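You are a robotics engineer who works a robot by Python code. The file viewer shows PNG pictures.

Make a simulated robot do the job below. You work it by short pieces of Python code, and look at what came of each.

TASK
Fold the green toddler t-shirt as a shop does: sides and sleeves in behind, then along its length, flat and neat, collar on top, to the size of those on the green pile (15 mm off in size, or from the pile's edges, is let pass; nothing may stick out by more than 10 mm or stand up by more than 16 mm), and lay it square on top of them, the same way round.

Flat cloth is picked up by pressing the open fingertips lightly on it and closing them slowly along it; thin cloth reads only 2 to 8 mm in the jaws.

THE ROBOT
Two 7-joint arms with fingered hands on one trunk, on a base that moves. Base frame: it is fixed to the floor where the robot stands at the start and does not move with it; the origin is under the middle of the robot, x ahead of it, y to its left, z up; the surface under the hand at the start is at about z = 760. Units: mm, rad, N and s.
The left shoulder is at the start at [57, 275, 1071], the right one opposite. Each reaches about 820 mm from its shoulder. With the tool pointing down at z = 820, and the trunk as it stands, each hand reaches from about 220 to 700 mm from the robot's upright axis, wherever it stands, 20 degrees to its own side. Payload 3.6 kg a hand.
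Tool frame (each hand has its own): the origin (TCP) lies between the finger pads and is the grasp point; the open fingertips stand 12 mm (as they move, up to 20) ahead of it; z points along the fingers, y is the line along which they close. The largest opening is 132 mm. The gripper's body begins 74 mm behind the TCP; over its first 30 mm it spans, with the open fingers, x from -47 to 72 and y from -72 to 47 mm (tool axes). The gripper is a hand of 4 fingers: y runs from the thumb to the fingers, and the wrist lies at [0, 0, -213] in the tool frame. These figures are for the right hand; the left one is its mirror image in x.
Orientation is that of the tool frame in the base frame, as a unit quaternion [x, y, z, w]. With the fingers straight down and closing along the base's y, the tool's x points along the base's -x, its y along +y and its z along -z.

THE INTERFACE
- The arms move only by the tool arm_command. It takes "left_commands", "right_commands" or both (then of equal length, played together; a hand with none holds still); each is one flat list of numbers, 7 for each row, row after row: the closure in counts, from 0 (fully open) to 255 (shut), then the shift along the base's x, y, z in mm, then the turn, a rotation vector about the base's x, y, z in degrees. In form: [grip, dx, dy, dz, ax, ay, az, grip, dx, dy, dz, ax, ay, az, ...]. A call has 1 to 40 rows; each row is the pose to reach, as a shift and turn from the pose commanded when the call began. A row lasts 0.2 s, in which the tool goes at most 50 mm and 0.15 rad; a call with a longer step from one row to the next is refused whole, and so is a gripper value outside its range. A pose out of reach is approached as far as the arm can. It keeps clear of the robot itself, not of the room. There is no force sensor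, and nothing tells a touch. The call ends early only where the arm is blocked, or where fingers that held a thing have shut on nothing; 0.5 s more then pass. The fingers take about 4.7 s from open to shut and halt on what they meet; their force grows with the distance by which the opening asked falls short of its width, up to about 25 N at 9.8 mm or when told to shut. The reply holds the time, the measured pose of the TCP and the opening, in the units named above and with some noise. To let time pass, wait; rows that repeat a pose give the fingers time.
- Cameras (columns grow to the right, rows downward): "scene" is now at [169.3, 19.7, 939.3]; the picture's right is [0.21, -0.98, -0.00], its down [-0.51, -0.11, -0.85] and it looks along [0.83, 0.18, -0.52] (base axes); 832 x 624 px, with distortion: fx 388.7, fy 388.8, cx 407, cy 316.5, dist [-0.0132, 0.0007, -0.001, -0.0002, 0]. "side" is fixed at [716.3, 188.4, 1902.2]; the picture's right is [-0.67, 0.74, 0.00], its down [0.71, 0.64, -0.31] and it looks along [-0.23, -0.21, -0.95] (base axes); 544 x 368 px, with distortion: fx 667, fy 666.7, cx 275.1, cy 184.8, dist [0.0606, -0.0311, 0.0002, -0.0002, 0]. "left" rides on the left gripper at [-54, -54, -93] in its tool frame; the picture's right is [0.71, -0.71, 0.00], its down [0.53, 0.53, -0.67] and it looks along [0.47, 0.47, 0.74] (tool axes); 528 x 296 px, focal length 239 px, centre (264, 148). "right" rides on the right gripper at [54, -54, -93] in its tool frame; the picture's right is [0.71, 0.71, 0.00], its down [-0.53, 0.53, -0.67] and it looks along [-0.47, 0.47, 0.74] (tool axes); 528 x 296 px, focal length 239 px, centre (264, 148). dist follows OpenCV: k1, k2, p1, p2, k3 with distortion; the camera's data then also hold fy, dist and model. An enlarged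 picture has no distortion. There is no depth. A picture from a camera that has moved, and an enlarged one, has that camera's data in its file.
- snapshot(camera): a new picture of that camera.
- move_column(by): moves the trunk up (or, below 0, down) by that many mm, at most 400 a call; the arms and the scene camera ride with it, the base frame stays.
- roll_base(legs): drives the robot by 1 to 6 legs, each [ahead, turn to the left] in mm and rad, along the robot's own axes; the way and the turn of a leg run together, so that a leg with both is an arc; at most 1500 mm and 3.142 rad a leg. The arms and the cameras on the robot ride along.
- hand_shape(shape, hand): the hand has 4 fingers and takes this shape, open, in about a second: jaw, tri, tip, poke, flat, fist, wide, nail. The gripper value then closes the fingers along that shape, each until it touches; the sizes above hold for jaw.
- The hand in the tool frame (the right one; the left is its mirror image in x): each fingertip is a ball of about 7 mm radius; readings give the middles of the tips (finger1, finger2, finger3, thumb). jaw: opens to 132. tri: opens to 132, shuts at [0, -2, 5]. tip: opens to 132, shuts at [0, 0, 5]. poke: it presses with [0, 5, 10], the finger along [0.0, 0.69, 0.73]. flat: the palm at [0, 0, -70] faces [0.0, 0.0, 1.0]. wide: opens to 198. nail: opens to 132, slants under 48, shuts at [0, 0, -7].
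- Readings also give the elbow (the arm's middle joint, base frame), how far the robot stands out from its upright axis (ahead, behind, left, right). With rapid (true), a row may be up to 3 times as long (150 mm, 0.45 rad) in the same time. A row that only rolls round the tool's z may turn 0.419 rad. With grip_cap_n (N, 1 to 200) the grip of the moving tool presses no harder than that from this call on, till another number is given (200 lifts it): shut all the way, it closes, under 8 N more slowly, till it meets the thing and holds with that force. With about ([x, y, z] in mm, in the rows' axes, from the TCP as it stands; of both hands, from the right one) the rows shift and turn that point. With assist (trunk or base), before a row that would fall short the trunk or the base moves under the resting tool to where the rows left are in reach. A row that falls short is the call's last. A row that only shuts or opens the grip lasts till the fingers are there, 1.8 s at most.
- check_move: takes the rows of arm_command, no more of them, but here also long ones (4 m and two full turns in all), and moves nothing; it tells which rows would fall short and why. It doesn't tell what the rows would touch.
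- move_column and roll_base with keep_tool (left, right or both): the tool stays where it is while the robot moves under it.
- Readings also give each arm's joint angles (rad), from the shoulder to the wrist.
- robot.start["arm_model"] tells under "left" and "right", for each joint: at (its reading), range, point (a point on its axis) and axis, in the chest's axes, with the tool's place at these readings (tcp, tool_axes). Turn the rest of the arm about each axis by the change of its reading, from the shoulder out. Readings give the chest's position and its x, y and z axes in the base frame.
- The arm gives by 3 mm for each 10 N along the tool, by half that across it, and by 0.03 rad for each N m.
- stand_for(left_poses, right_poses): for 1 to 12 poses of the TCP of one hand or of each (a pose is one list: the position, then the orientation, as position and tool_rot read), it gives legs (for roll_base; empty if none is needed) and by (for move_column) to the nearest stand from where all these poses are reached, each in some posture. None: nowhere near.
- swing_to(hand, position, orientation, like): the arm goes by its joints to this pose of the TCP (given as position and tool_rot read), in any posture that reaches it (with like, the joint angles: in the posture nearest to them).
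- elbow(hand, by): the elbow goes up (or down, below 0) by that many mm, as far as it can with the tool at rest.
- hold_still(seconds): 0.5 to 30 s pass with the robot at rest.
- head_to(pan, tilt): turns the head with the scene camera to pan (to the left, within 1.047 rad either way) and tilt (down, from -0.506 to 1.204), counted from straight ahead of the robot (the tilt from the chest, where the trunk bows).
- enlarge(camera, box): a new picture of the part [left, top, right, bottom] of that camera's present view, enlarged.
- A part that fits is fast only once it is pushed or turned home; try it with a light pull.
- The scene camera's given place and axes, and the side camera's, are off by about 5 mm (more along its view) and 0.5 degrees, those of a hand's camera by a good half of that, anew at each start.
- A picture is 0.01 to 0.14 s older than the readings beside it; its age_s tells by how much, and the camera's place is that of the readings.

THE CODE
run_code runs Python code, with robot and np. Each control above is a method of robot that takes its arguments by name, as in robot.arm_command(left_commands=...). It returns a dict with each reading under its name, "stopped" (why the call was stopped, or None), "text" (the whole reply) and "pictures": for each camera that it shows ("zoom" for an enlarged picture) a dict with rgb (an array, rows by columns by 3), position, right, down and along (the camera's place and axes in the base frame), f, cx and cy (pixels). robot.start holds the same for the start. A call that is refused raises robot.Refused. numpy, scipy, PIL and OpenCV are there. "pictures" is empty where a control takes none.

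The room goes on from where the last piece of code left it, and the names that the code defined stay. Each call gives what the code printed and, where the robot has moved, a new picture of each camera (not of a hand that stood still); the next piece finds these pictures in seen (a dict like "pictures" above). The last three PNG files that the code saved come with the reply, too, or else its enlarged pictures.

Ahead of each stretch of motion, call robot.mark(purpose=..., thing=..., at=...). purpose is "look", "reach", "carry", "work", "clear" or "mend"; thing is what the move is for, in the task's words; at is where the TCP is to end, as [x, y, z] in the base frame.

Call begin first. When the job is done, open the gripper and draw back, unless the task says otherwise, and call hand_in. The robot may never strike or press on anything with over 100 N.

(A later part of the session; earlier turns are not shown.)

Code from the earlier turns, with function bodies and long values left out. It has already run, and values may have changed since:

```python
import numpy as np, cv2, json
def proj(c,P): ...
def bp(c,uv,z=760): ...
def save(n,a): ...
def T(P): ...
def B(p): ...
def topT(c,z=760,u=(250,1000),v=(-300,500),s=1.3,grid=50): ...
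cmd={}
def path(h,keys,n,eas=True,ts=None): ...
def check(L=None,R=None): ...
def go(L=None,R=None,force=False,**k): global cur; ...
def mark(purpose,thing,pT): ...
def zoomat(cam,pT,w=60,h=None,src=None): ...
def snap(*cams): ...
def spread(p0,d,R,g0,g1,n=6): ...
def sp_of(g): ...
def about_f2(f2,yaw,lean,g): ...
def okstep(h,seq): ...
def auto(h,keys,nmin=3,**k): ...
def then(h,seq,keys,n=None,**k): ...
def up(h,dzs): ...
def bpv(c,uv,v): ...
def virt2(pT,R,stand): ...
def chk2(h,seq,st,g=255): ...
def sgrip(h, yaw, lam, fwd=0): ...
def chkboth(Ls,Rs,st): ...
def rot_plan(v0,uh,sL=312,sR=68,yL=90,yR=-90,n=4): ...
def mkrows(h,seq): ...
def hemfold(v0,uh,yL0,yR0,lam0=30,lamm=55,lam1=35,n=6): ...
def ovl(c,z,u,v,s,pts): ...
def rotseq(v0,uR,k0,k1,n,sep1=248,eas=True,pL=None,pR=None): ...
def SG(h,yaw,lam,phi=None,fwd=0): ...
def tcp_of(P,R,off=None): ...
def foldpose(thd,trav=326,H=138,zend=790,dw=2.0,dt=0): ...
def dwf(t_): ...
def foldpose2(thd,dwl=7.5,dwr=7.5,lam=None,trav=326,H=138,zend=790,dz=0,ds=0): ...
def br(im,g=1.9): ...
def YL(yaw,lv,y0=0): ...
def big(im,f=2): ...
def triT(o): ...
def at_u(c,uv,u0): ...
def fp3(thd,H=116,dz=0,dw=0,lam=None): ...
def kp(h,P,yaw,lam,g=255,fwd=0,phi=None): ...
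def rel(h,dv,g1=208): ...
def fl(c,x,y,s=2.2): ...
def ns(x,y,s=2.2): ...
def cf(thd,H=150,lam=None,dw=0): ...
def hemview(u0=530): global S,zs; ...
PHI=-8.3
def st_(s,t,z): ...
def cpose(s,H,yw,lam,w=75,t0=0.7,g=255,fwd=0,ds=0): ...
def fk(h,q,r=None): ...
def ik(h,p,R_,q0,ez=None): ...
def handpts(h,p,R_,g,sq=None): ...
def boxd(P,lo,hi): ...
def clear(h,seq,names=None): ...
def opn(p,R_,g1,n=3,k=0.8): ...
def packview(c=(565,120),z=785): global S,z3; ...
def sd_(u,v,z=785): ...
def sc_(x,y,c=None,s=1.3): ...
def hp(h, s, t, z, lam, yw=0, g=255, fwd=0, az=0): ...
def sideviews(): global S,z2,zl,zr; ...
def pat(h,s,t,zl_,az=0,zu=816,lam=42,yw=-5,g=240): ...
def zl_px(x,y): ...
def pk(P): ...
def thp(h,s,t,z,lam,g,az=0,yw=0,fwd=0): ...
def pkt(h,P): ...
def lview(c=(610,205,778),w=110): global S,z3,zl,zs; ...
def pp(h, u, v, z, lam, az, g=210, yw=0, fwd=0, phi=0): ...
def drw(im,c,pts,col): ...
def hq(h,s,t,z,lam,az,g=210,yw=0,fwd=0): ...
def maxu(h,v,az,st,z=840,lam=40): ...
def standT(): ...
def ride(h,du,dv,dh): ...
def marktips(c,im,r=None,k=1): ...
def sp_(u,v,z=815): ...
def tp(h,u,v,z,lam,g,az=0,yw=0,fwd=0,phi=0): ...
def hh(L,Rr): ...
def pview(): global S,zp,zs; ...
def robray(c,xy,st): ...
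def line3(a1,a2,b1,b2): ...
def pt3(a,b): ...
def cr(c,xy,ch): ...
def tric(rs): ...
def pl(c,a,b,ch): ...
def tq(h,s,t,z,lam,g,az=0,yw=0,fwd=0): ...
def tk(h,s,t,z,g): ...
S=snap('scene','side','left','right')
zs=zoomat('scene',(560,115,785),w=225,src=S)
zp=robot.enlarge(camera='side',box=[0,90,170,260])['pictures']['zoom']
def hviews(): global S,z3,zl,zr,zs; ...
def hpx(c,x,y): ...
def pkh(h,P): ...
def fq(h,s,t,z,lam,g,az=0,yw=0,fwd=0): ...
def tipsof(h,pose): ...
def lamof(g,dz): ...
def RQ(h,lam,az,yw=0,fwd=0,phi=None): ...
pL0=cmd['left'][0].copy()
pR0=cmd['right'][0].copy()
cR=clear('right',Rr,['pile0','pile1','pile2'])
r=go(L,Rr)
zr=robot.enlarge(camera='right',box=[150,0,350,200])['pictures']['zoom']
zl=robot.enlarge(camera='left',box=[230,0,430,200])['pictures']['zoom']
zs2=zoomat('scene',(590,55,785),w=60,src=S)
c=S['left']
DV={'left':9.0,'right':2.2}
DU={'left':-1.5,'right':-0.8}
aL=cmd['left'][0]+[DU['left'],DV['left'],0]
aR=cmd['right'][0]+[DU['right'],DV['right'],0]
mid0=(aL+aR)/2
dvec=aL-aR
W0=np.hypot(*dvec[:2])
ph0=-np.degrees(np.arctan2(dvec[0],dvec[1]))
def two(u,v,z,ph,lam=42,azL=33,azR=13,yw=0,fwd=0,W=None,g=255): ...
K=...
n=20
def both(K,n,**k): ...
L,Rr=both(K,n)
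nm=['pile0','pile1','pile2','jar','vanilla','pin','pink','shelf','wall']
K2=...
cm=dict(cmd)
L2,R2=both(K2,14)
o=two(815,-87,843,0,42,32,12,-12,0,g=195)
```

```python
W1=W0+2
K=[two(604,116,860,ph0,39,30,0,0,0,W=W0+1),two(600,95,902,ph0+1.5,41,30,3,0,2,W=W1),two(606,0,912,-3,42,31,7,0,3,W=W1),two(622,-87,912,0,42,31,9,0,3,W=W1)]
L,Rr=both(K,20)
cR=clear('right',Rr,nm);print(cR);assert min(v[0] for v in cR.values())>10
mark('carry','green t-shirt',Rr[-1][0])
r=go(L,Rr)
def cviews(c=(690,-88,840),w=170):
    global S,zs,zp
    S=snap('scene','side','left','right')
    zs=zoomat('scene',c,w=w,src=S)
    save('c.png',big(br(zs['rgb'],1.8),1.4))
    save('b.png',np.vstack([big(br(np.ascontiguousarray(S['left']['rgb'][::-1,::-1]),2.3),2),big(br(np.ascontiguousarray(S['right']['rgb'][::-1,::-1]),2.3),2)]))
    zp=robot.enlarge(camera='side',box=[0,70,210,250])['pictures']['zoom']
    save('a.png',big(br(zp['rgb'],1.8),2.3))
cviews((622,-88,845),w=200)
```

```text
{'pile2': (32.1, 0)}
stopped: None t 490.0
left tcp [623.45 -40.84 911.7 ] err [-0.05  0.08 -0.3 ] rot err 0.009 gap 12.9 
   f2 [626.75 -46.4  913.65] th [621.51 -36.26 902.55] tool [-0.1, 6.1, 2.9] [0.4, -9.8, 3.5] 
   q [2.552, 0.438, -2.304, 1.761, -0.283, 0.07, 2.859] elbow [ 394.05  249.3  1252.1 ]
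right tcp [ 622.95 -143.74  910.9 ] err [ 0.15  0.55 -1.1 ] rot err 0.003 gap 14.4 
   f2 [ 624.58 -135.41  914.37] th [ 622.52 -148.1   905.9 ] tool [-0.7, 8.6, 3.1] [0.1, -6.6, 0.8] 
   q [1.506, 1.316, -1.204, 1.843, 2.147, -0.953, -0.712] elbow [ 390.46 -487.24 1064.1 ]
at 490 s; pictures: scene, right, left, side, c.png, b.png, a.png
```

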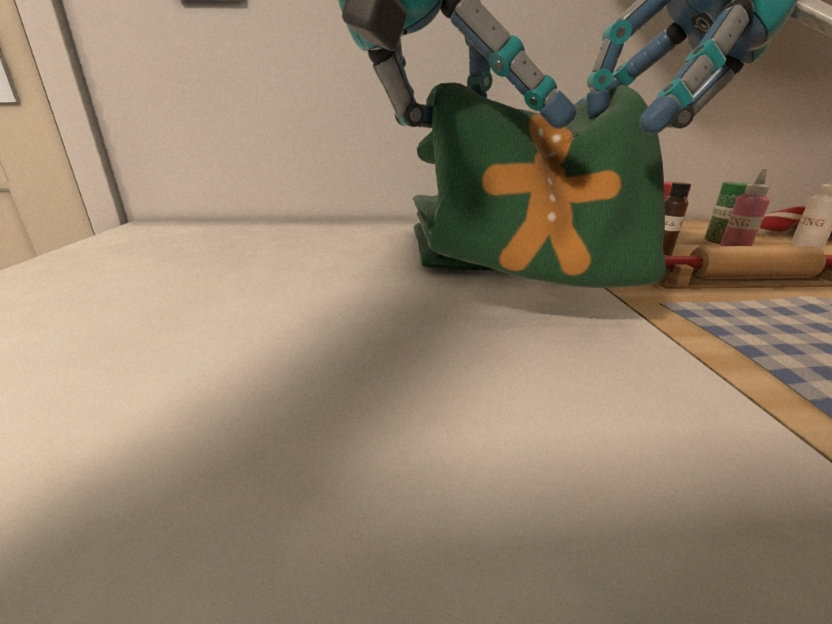

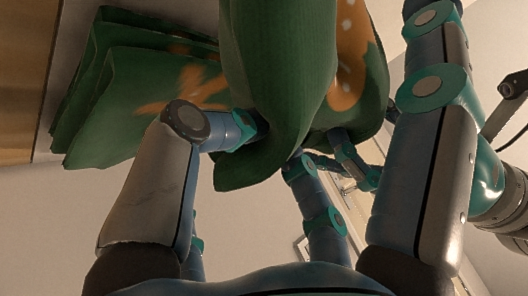

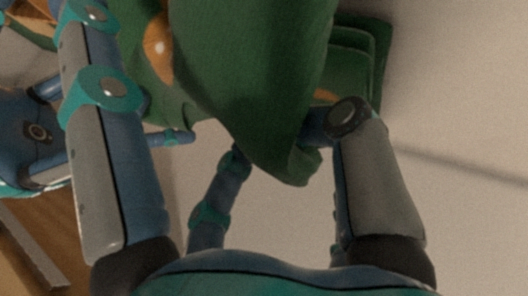

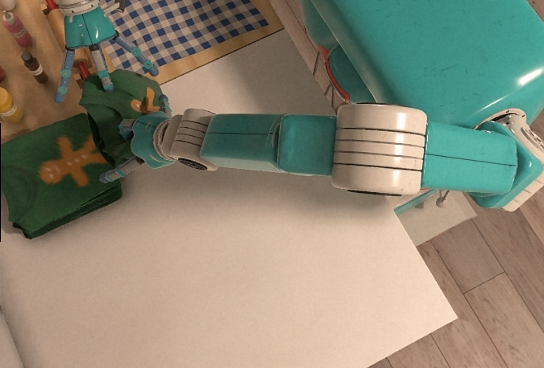

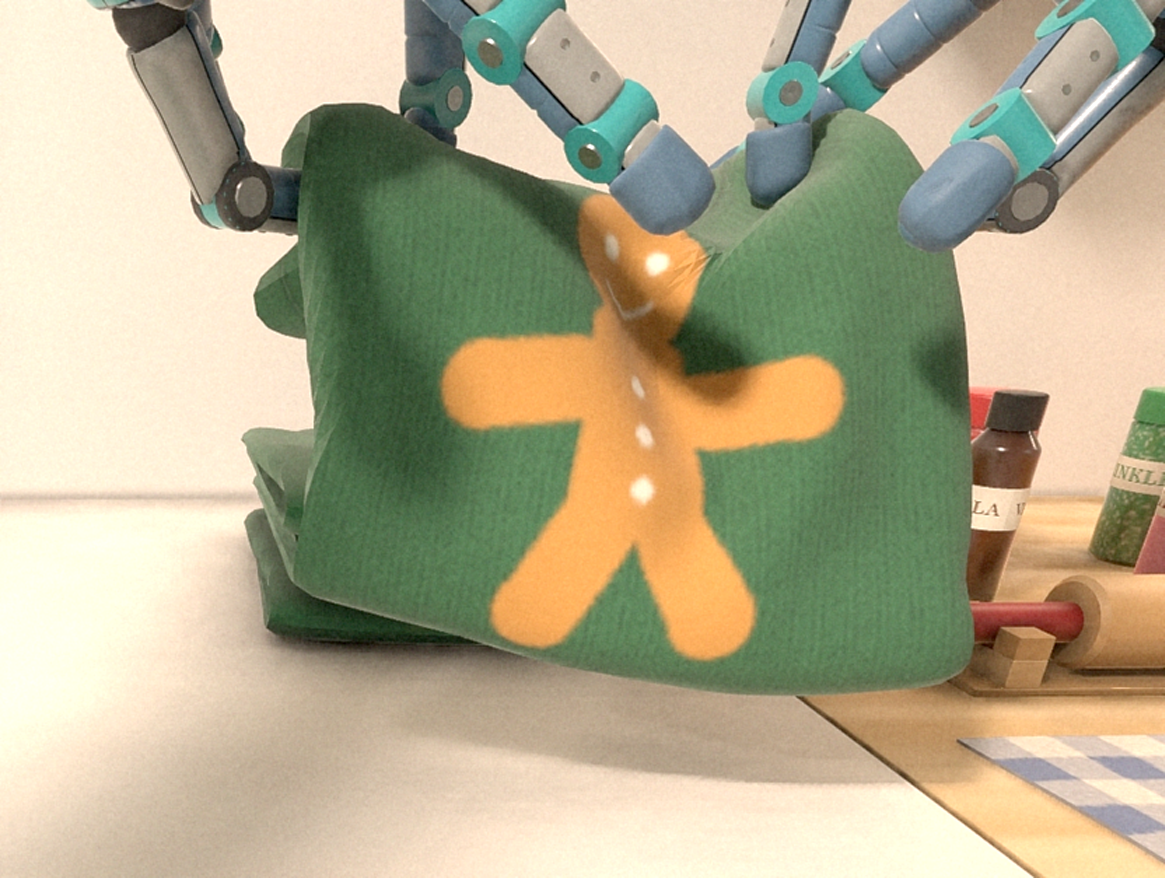

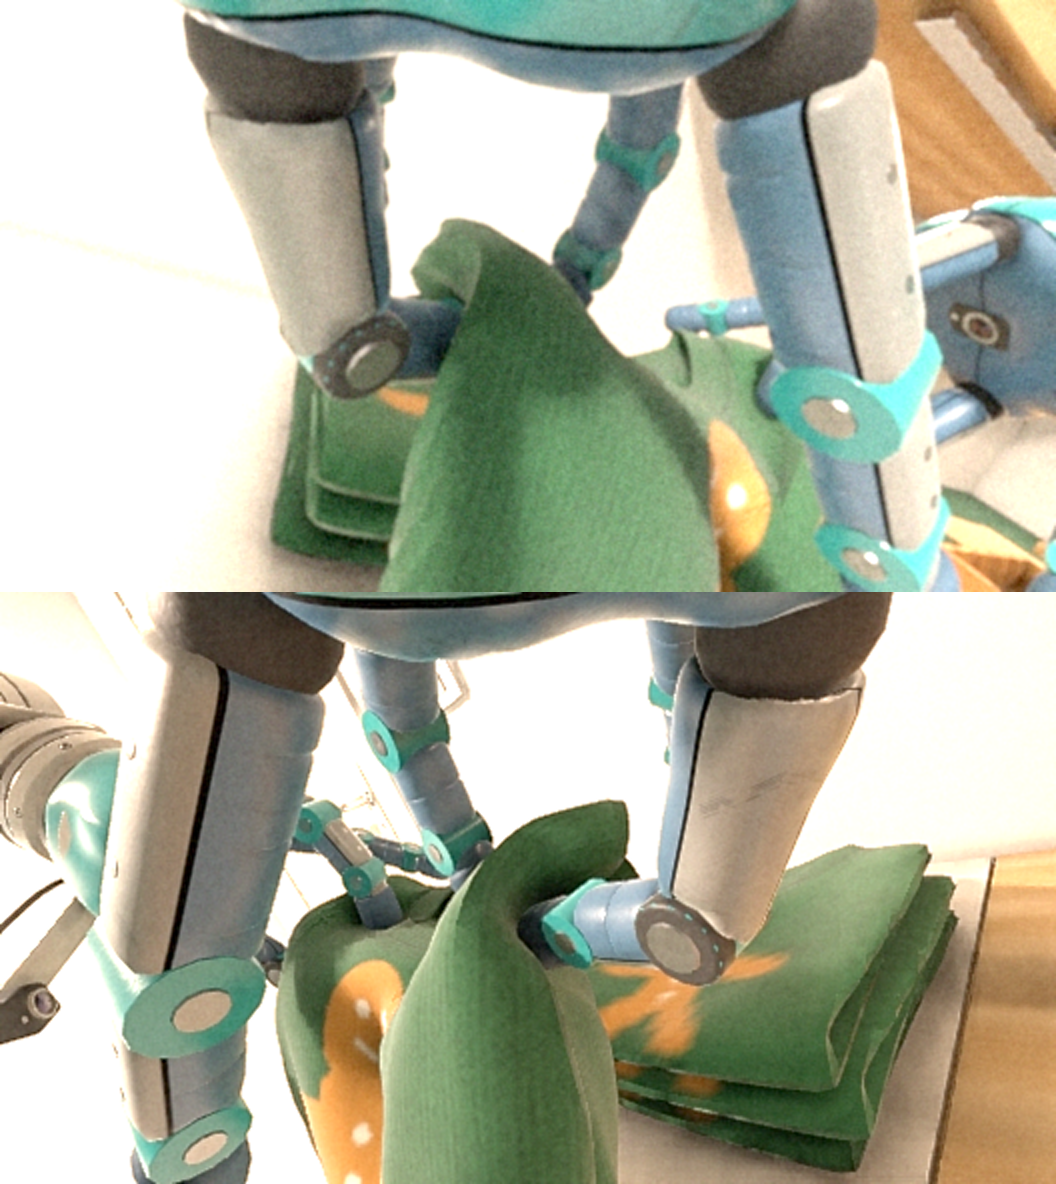

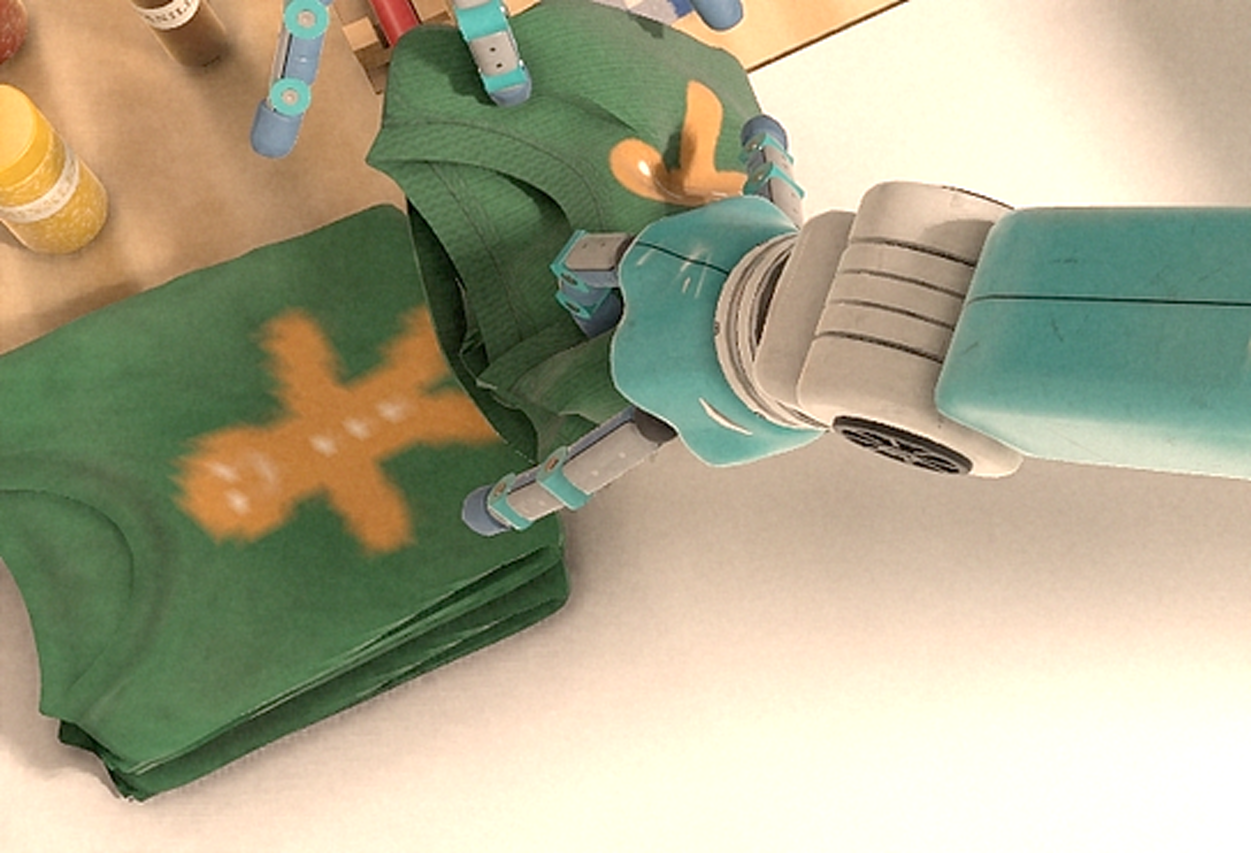

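```python
def two2(u,v,z,lamL,lamR,azL,azR,yw,fwd,ph=0,W=None,g=255):
    return [two(u,v,z,ph,lamL,azL,azR,yw,fwd,W or W1,g)[0],two(u,v,z,ph,lamR,azL,azR,yw,fwd,W or W1,g)[1]]
K2=[two2(690,-87,914,42,47,31,10,0,3),two2(755,-87,908,42,48,32,11,-2,2),two2(788,-87,886,42,45,32,12,-4,1),two2(803,-87,868,42,43,32,12,-6,0)]
L,Rr=both(K2,16)
cR=clear('right',Rr,nm);print(cR,hh(L,Rr));assert min(v[0] for v in cR.values())>10
mark('carry','green t-shirt',Rr[-1][0])
r=go(L,Rr)
cviews((700,-88,830),w=150)
save('a.png',br(topT(zp,835,u=(640,890),v=(-215,35),s=4,grid=20),1.9))
```

```text
{'pile2': (27.2, 15), 'shelf': (13.4, 8), 'jar': (18.7, 15)} 20.604149140148856
stopped: None t 493.9
left tcp [804.73 -40.63 867.5 ] err [ 0.23  0.29 -0.5 ] rot err 0.004 gap 12.9 
   f2 [808.72 -45.72 869.43] th [801.5  -36.88 858.34] tool [-0.1, 6.1, 2.9] [0.4, -9.8, 3.5] 
   q [2.014, 0.206, -2.21, 0.672, -0.134, 0.641, 2.562] elbow [ 479.99  221.35 1085.  ]
right tcp [ 803.7  -142.98  867.6 ] err [-0.1   1.31 -0.4 ] rot err 0.005 gap 14.4 
   f2 [ 806.81 -135.11  871.15] th [ 802.14 -146.98  862.53] tool [-0.7, 8.6, 3.1] [0.1, -6.6, 0.8] 
   q [1.552, 0.717, -1.182, 0.681, 2.211, -1.281, -1.082] elbow [ 491.85 -341.15 1016.  ]
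at 494 s; pictures: scene, right, left, side, c.png, b.png, a.png
```

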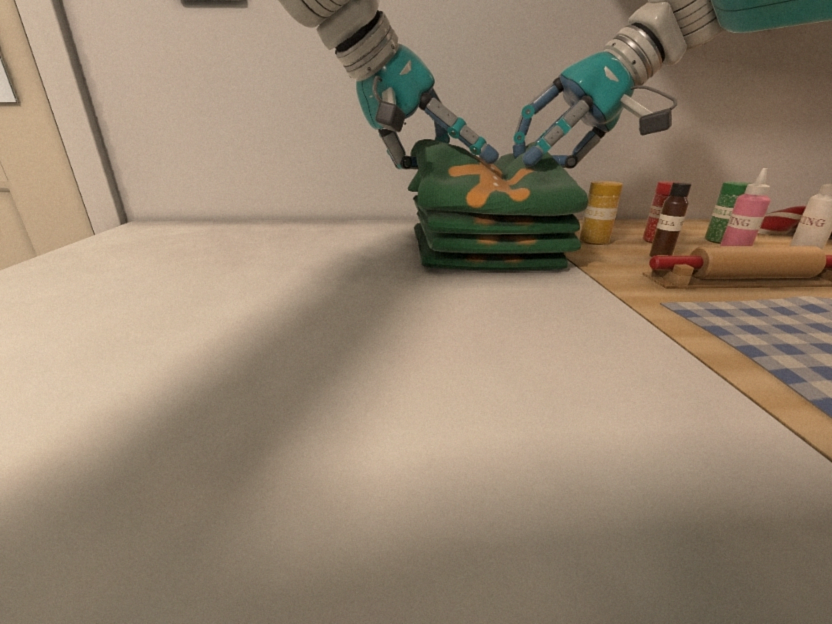

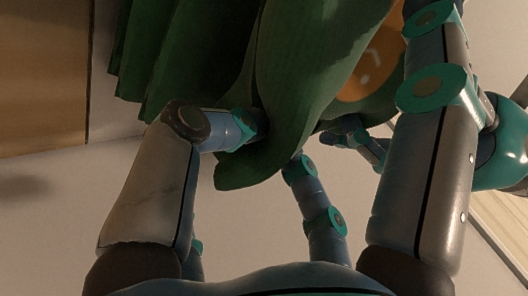

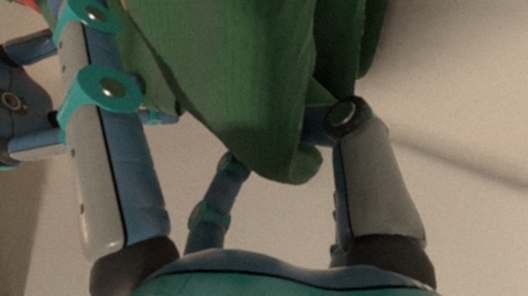

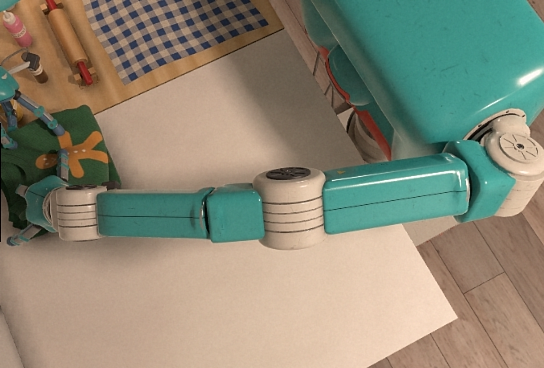

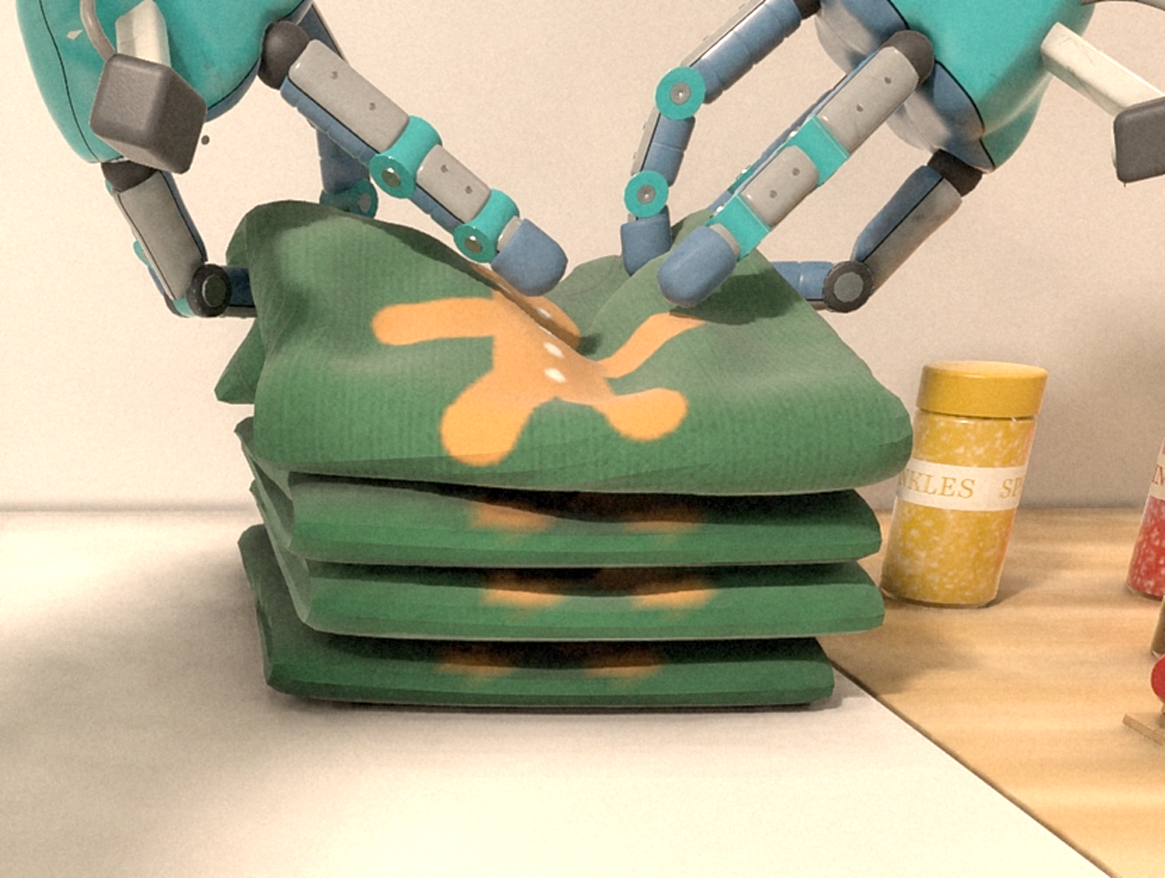

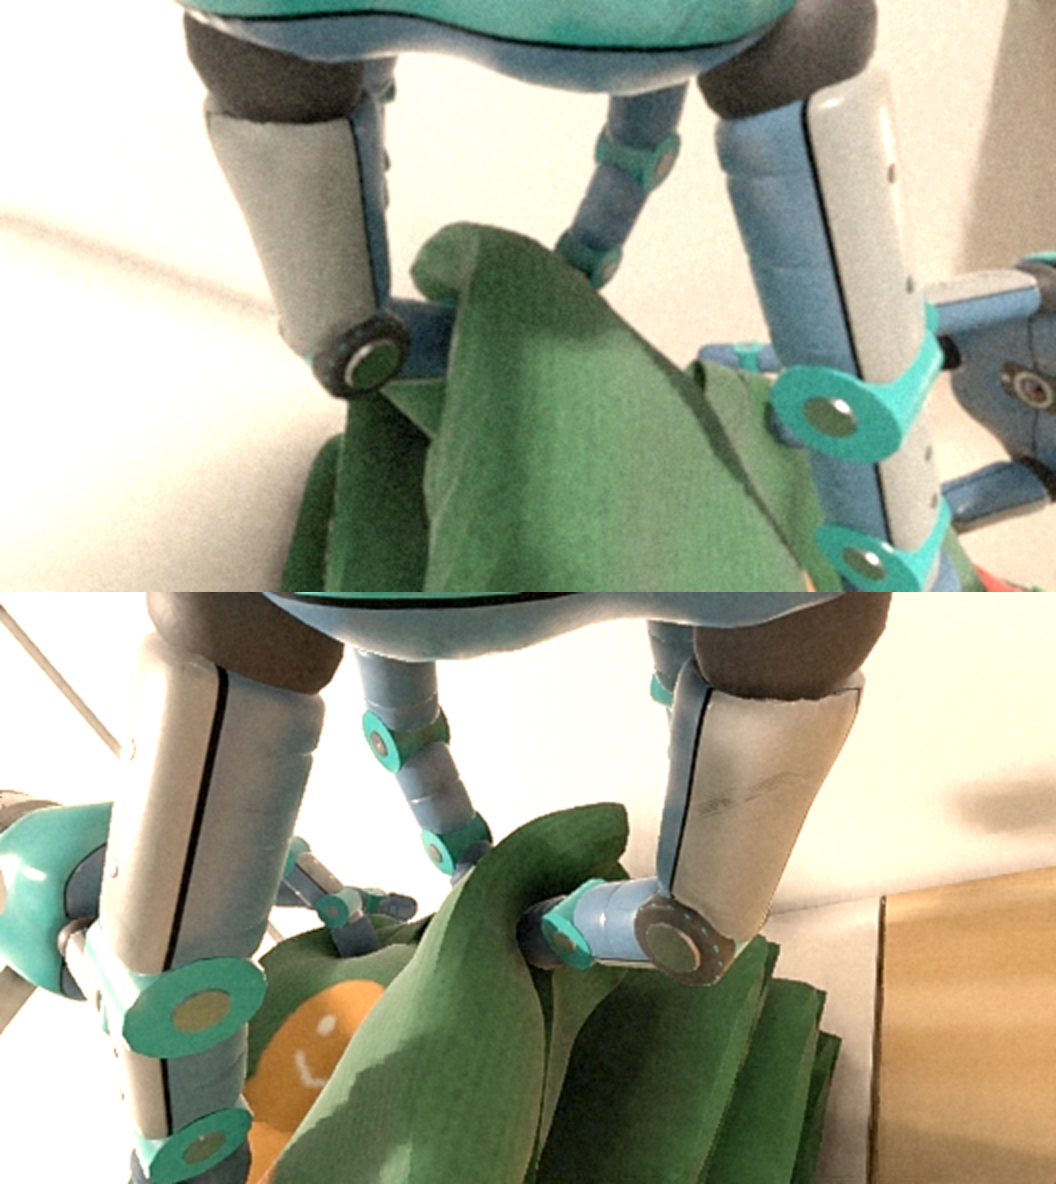

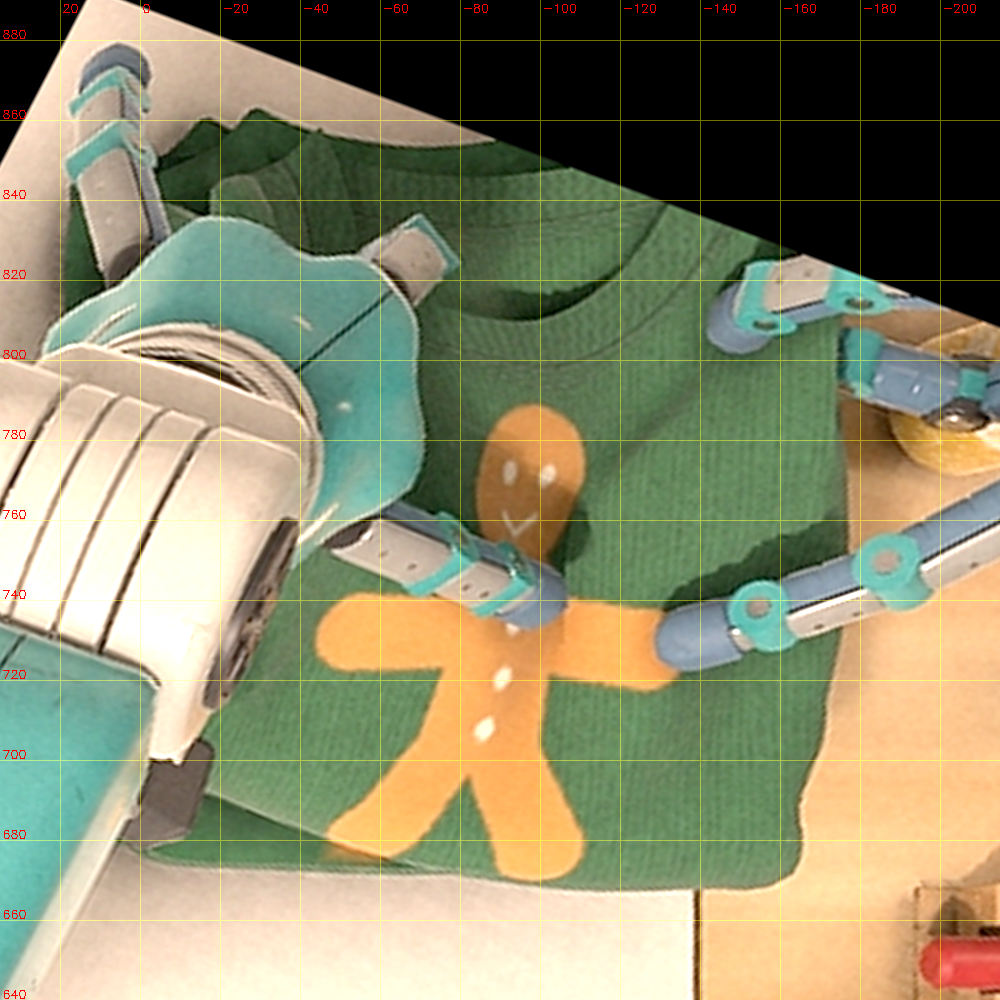

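```python
c=S['left']
def offL(P): return np.asarray(P)+[DU['left'],DV['left'],0]
def shifted(c,h):
    d=dict(c);d['position']=np.asarray(c['position'])+B([DU[h],DV[h],0]);return d
cl=shifted(c,'left')
print('point',*triT([(cl,hpx(cl,383,391)),sc_(217,400,c=zs,s=1.4)]))
def sp_(u,v,z=835): return (zp,proj(zp,B((u,v,z))))
print('right fold corner',*triT([sp_(677,-165),sc_(912,435,c=zs,s=1.4)]))
print('left leg',*triT([sp_(681,-49),sc_(447,440,c=zs,s=1.4)]))
print('button',*triT([sp_(708,-86),sc_(555,375,c=zs,s=1.4)]))
print('left fold corner',at_u(zs,(255/1.4,430/1.4),695),'pile corner',at_u(zs,(292/1.4,540/1.4),680),at_u(zs,(880/1.4,535/1.4),683))
zl=robot.enlarge(camera='left',box=[250,0,450,190])['pictures']['zoom']
save('b.png',big(br(np.ascontiguousarray(zl['rgb'][::-1,::-1]),2.8),2.4))
zs2=zoomat('scene',(790,-15,845),w=45,src=S);save('c.png',big(br(zs2['rgb'],2.4),1.3))
zq=robot.enlarge(camera='side',box=[0,170,100,260])['pictures']['zoom']
save('a.png',br(topT(zq,825,u=(760,900),v=(-110,40),s=6,grid=10),2.4))
```

```text
point [801.37  -2.69 830.96] [8.1 8.1]
right fold corner [ 676.95 -164.58  835.87] [0. 0.]
left leg [681.06 -48.67 834.82] [0.4 0.4]
button [706.88 -80.52 846.84] [0.2 0.2]
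left fold corner [695.    -0.92 835.17] pile corner [680.    -9.82 810.15] [ 683.   -164.37  809.52]
at 494 s; pictures: b.png, c.png, a.png
```

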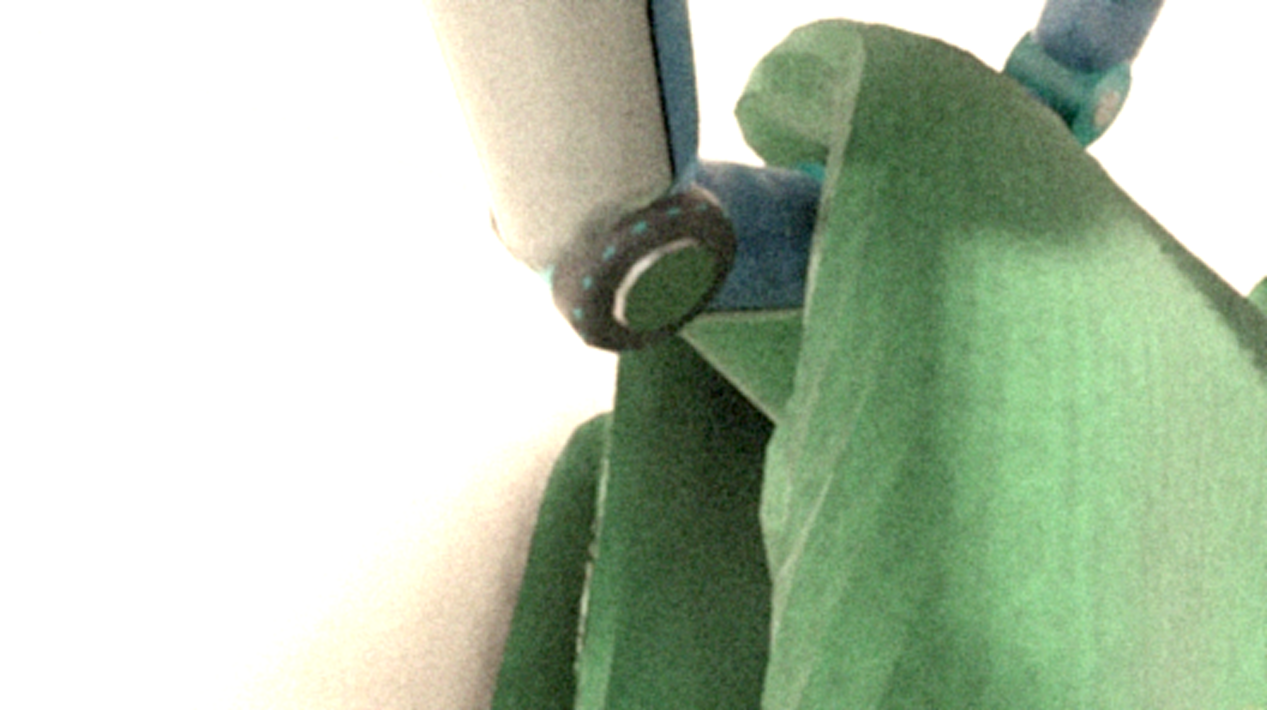

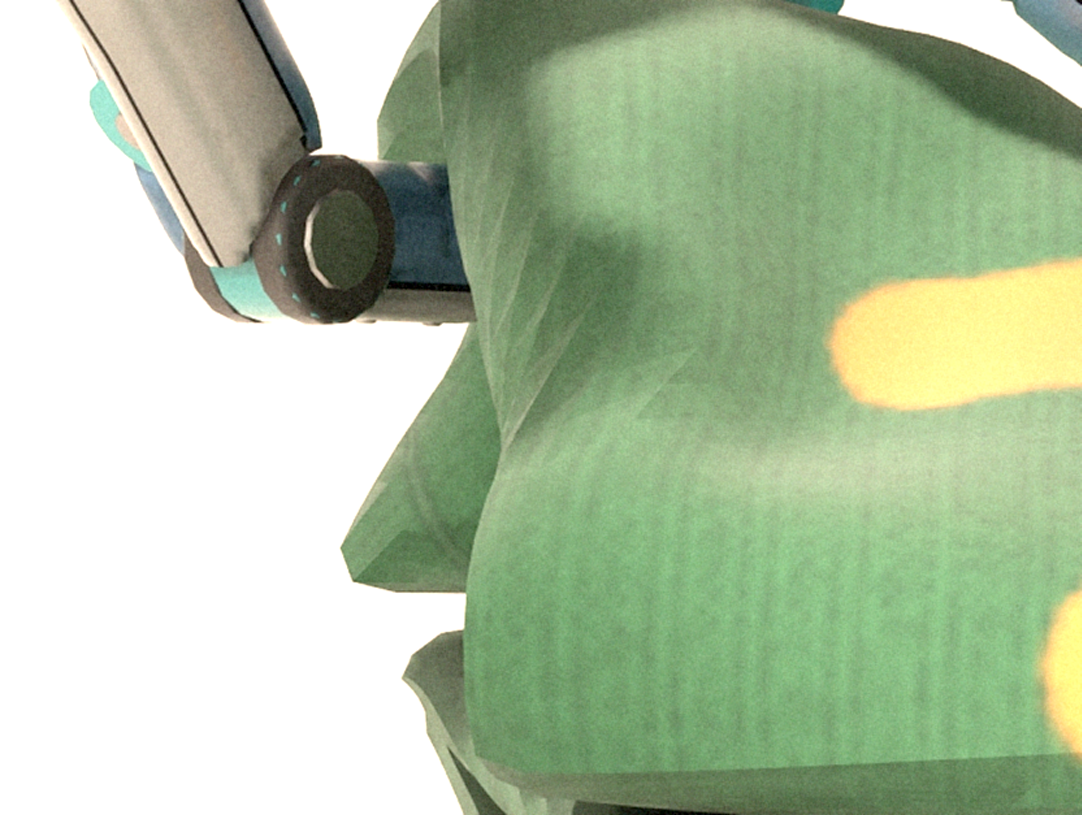

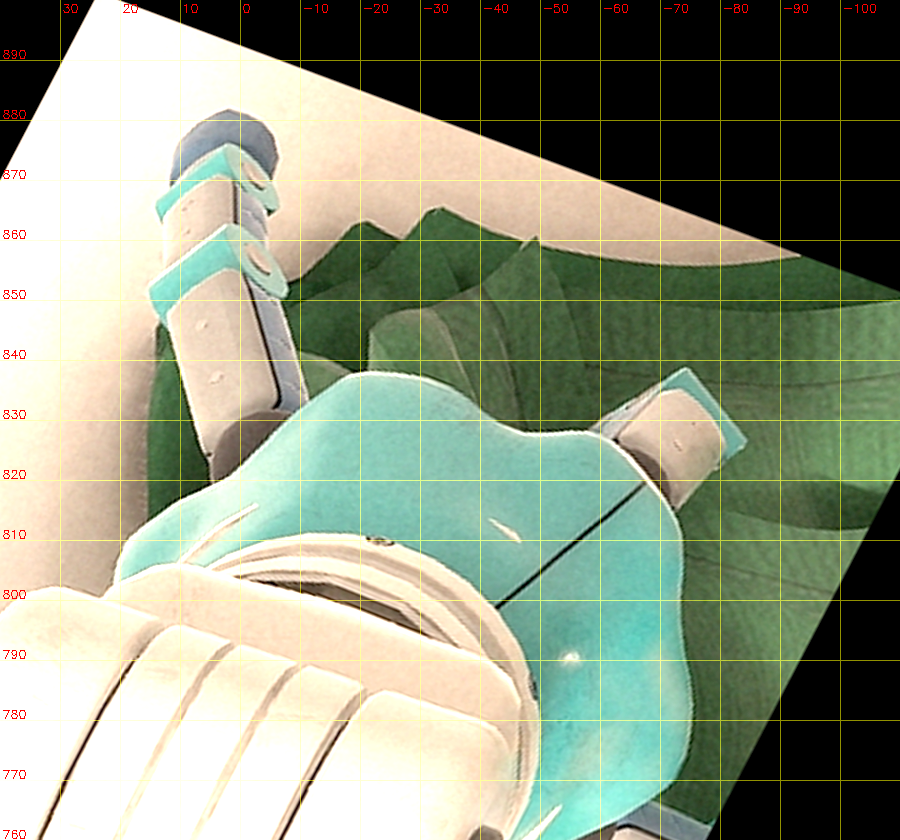

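```python
def one(h,u,v,z,lam,az,yw=0,fwd=0,g=255): return (np.array([u-DU[h],v-DV[h],z],float),RQ(h,lam,az,yw,fwd,1.5),g)
vL=-87+W1/2;vR=-87-W1/2;print(vL,vR)
K=[[one('left',810,vL,862,42,32,-7),one('right',814,vR,862,43,12,-7)],[one('left',806,vL+1,843,42,32,-8),one('right',814,vR-1,843,42,12,-8)]]
L,Rr=both(K,7)
def jard(seq):
    out=[]
    for p,R_,g in seq:
        P,r_=handpts('right',p+[DU['right'],DV['right'],0],R_,g)
        dr=np.maximum(np.hypot(P[:,0]-801,P[:,1]+247)-22,0);dz=np.maximum(P[:,2]-842,0);d=np.hypot(dr,dz)-r_
        out.append((round(float(d.min()),1),int(d.argmin())))
    return min(out)
print(clear('right',Rr,nm),jard(Rr),hh(L,Rr))
assert jard(Rr)[0]>8
mark('carry','green t-shirt',Rr[-1][0])
r=go(L,Rr)
cviews((720,-88,830),w=150)
save('a.png',br(topT(zp,835,u=(640,890),v=(-215,35),s=4,grid=20),1.9))
```

```text
-31.91426451840431 -142.0857354815957
{'pile1': (25.7, 6), 'pile2': (3.4, 6), 'jar': (6.7, 6), 'vanilla': (38.0, 6)} (9.8, 27) 16.707875340080687
stopped: None t 495.8
left tcp [808.09 -39.92 843.4 ] err [ 0.59 -0.01  0.4 ] rot err 0.003 gap 12.9 
   f2 [812.26 -44.89 845.28] th [804.57 -36.34 834.28] tool [-0.1, 6.1, 2.9] [0.4, -9.8, 3.5] 
   q [1.963, 0.176, -2.215, 0.627, -0.136, 0.634, 2.574] elbow [ 482.4   217.98 1067.1 ]
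right tcp [ 815.26 -144.27  842.6 ] err [ 0.46  1.02 -0.4 ] rot err 0.002 gap 14.4 
   f2 [ 818.63 -136.42  845.94] th [ 813.47 -148.32  837.64] tool [-0.7, 8.6, 3.1] [0.1, -6.6, 0.8] 
   q [1.557, 0.6, -1.176, 0.456, 2.196, -1.333, -1.161] elbow [ 499.42 -306.4  1006.2 ]
at 496 s; pictures: scene, right, left, side, c.png, b.png, a.png
```

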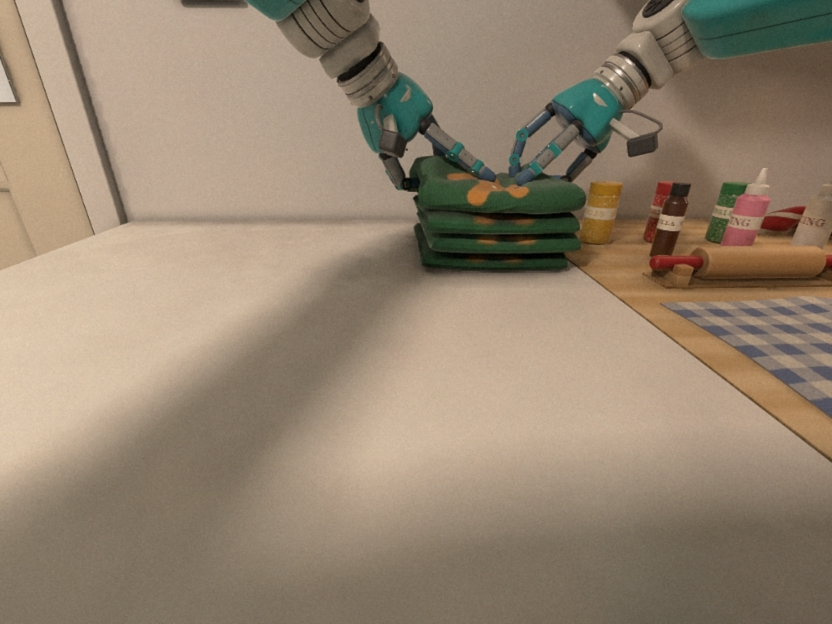

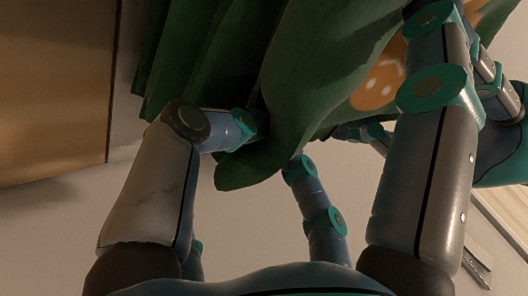

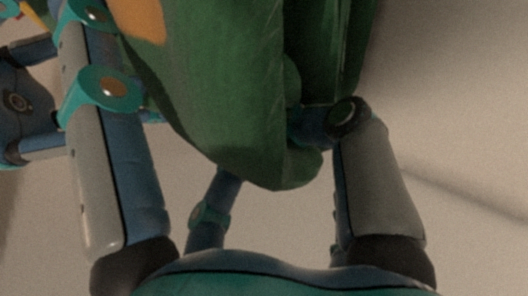

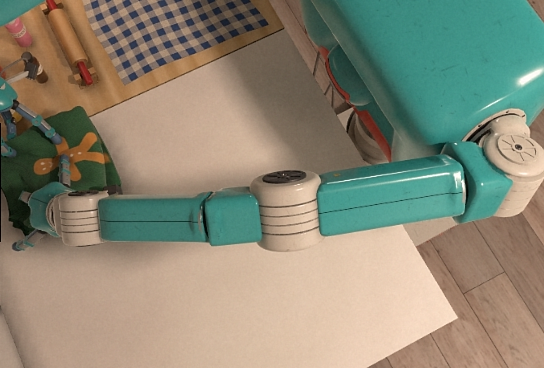

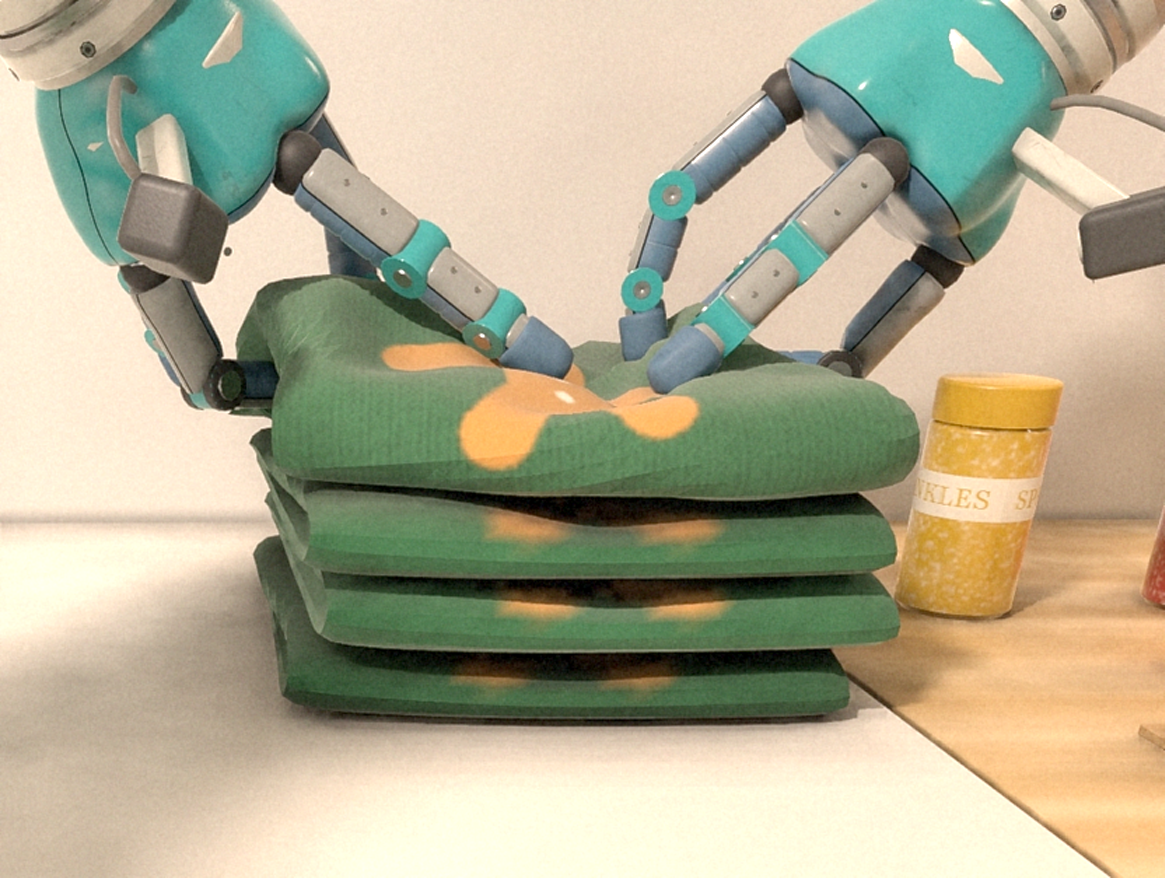

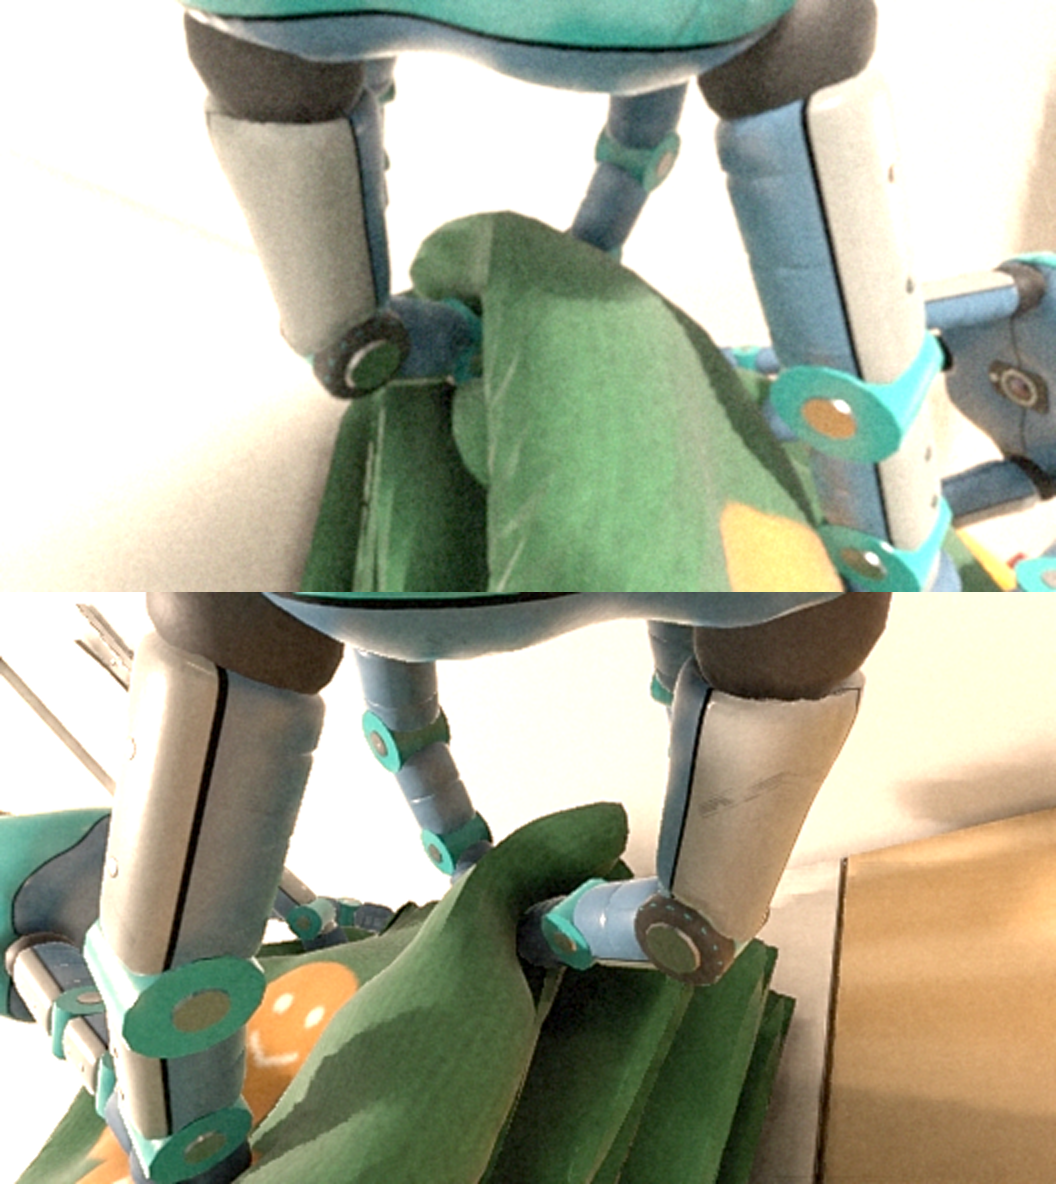

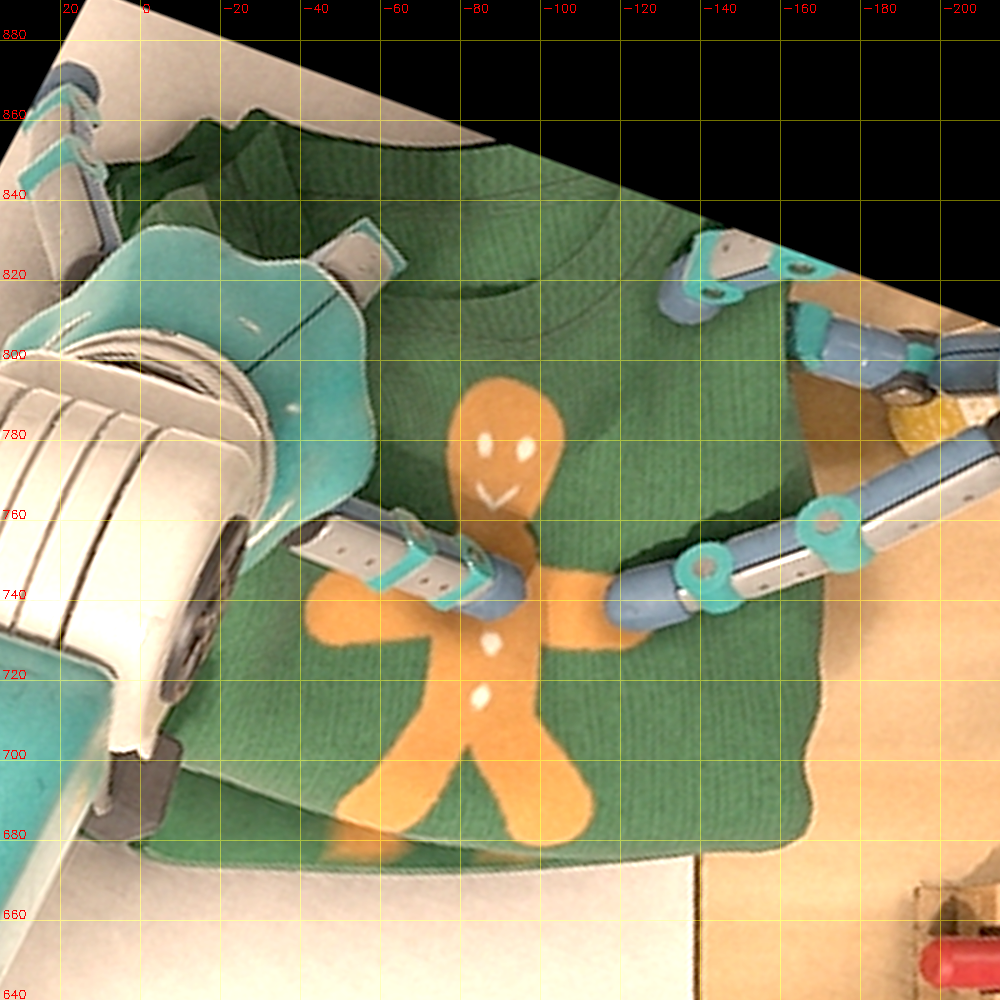

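```python
def th(h,u,v,z,lam,g,az=0,yw=0,fwd=0):
    R_=RQ(h,lam,az,yw,fwd,1.5);return (np.array([u-DU[h],v-DV[h],z],float)-T(R_.apply([0,-(sp_of(g)-1)/2,5])),R_,g)
def f2p(h,u,v,z,lam,g,az=0,yw=0,fwd=0):
    R_=RQ(h,lam,az,yw,fwd,1.5);return (np.array([u-DU[h],v-DV[h],z],float)-T(R_.apply([0,(sp_of(g)-1)/2,5])),R_,g)
def tipsT(h,pose):
    p,R_,g=pose;return [(p+[DU[h],DV[h],0]+T(R_.apply(q))).round(0).tolist() for q in ([0,(sp_of(g)-1)/2,5],[0,-(sp_of(g)-1)/2,5],[95,0,-8],[-95,0,-8])]
pL,RL,_=cmd['left'];pR,RR,_=cmd['right']
L=[(pL+[0,0,1],RL,225),(pL+[-1,1.5,3],RL,214)]+[th('left',*q,42,g,32,-8) for q,g in (((795,-15,834),206),((790,-7,834),202),((784,2,834),200),((777,13,836),200))]
Rr=[(pR+[0,0,1],RR,225),(pR+[0,-1,3],RR,214)]+[th('right',*q,lam_,g,12,-7) for q,g,lam_ in (((809,-158,836),206,41),((807,-164,839),202,40),((804,-169,846),200,39),((800,-175,858),200,39))]
L=then('left',L,[th('left',745,40,850,42,200,26,-5),th('left',650,70,860,45,195,15,0)],n=9)
Rr=then('right',Rr,[th('right',785,-188,885,39,205,12,-4),th('right',700,-205,885,40,225,12,0)],n=9)
print(jard(Rr),clear('right',Rr,nm),clear('left',L,nm),hh(L,Rr),okstep('left',L),okstep('right',Rr))
for i in (1,3,5): print(tipsT('left',L[i]),tipsT('right',Rr[i]))
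print(check(L,Rr))
```

```text
(3.3, 27) {'pile1': (23.1, 0), 'pile2': (0.1, 0), 'wall': (33.4, 1), 'shelf': (0.6, 8), 'jar': (-0.6, 3), 'vanilla': (35.8, 13)} {'pile1': (22.9, 0), 'pile2': (-0.1, 0)} 13.370652828043593 True True
[[816.0, -41.0, 853.0], [798.0, -23.0, 831.0], [875.0, 35.0, 843.0], [729.0, -85.0, 861.0]] [[819.0, -129.0, 853.0], [810.0, -152.0, 831.0], [722.0, -123.0, 861.0], [904.0, -176.0, 843.0]]
[[811.0, -28.0, 860.0], [790.0, -7.0, 834.0], [869.0, 50.0, 848.0], [723.0, -71.0, 866.0]] [[817.0, -135.0, 864.0], [807.0, -164.0, 839.0], [720.0, -132.0, 869.0], [902.0, -184.0, 854.0]]
[[798.0, -9.0, 863.0], [777.0, 13.0, 836.0], [856.0, 69.0, 850.0], [710.0, -51.0, 868.0]] [[811.0, -145.0, 883.0], [800.0, -175.0, 858.0], [713.0, -142.0, 888.0], [895.0, -194.0, 874.0]]
every row is in reach
at 496 s; pictures: scene, side
```

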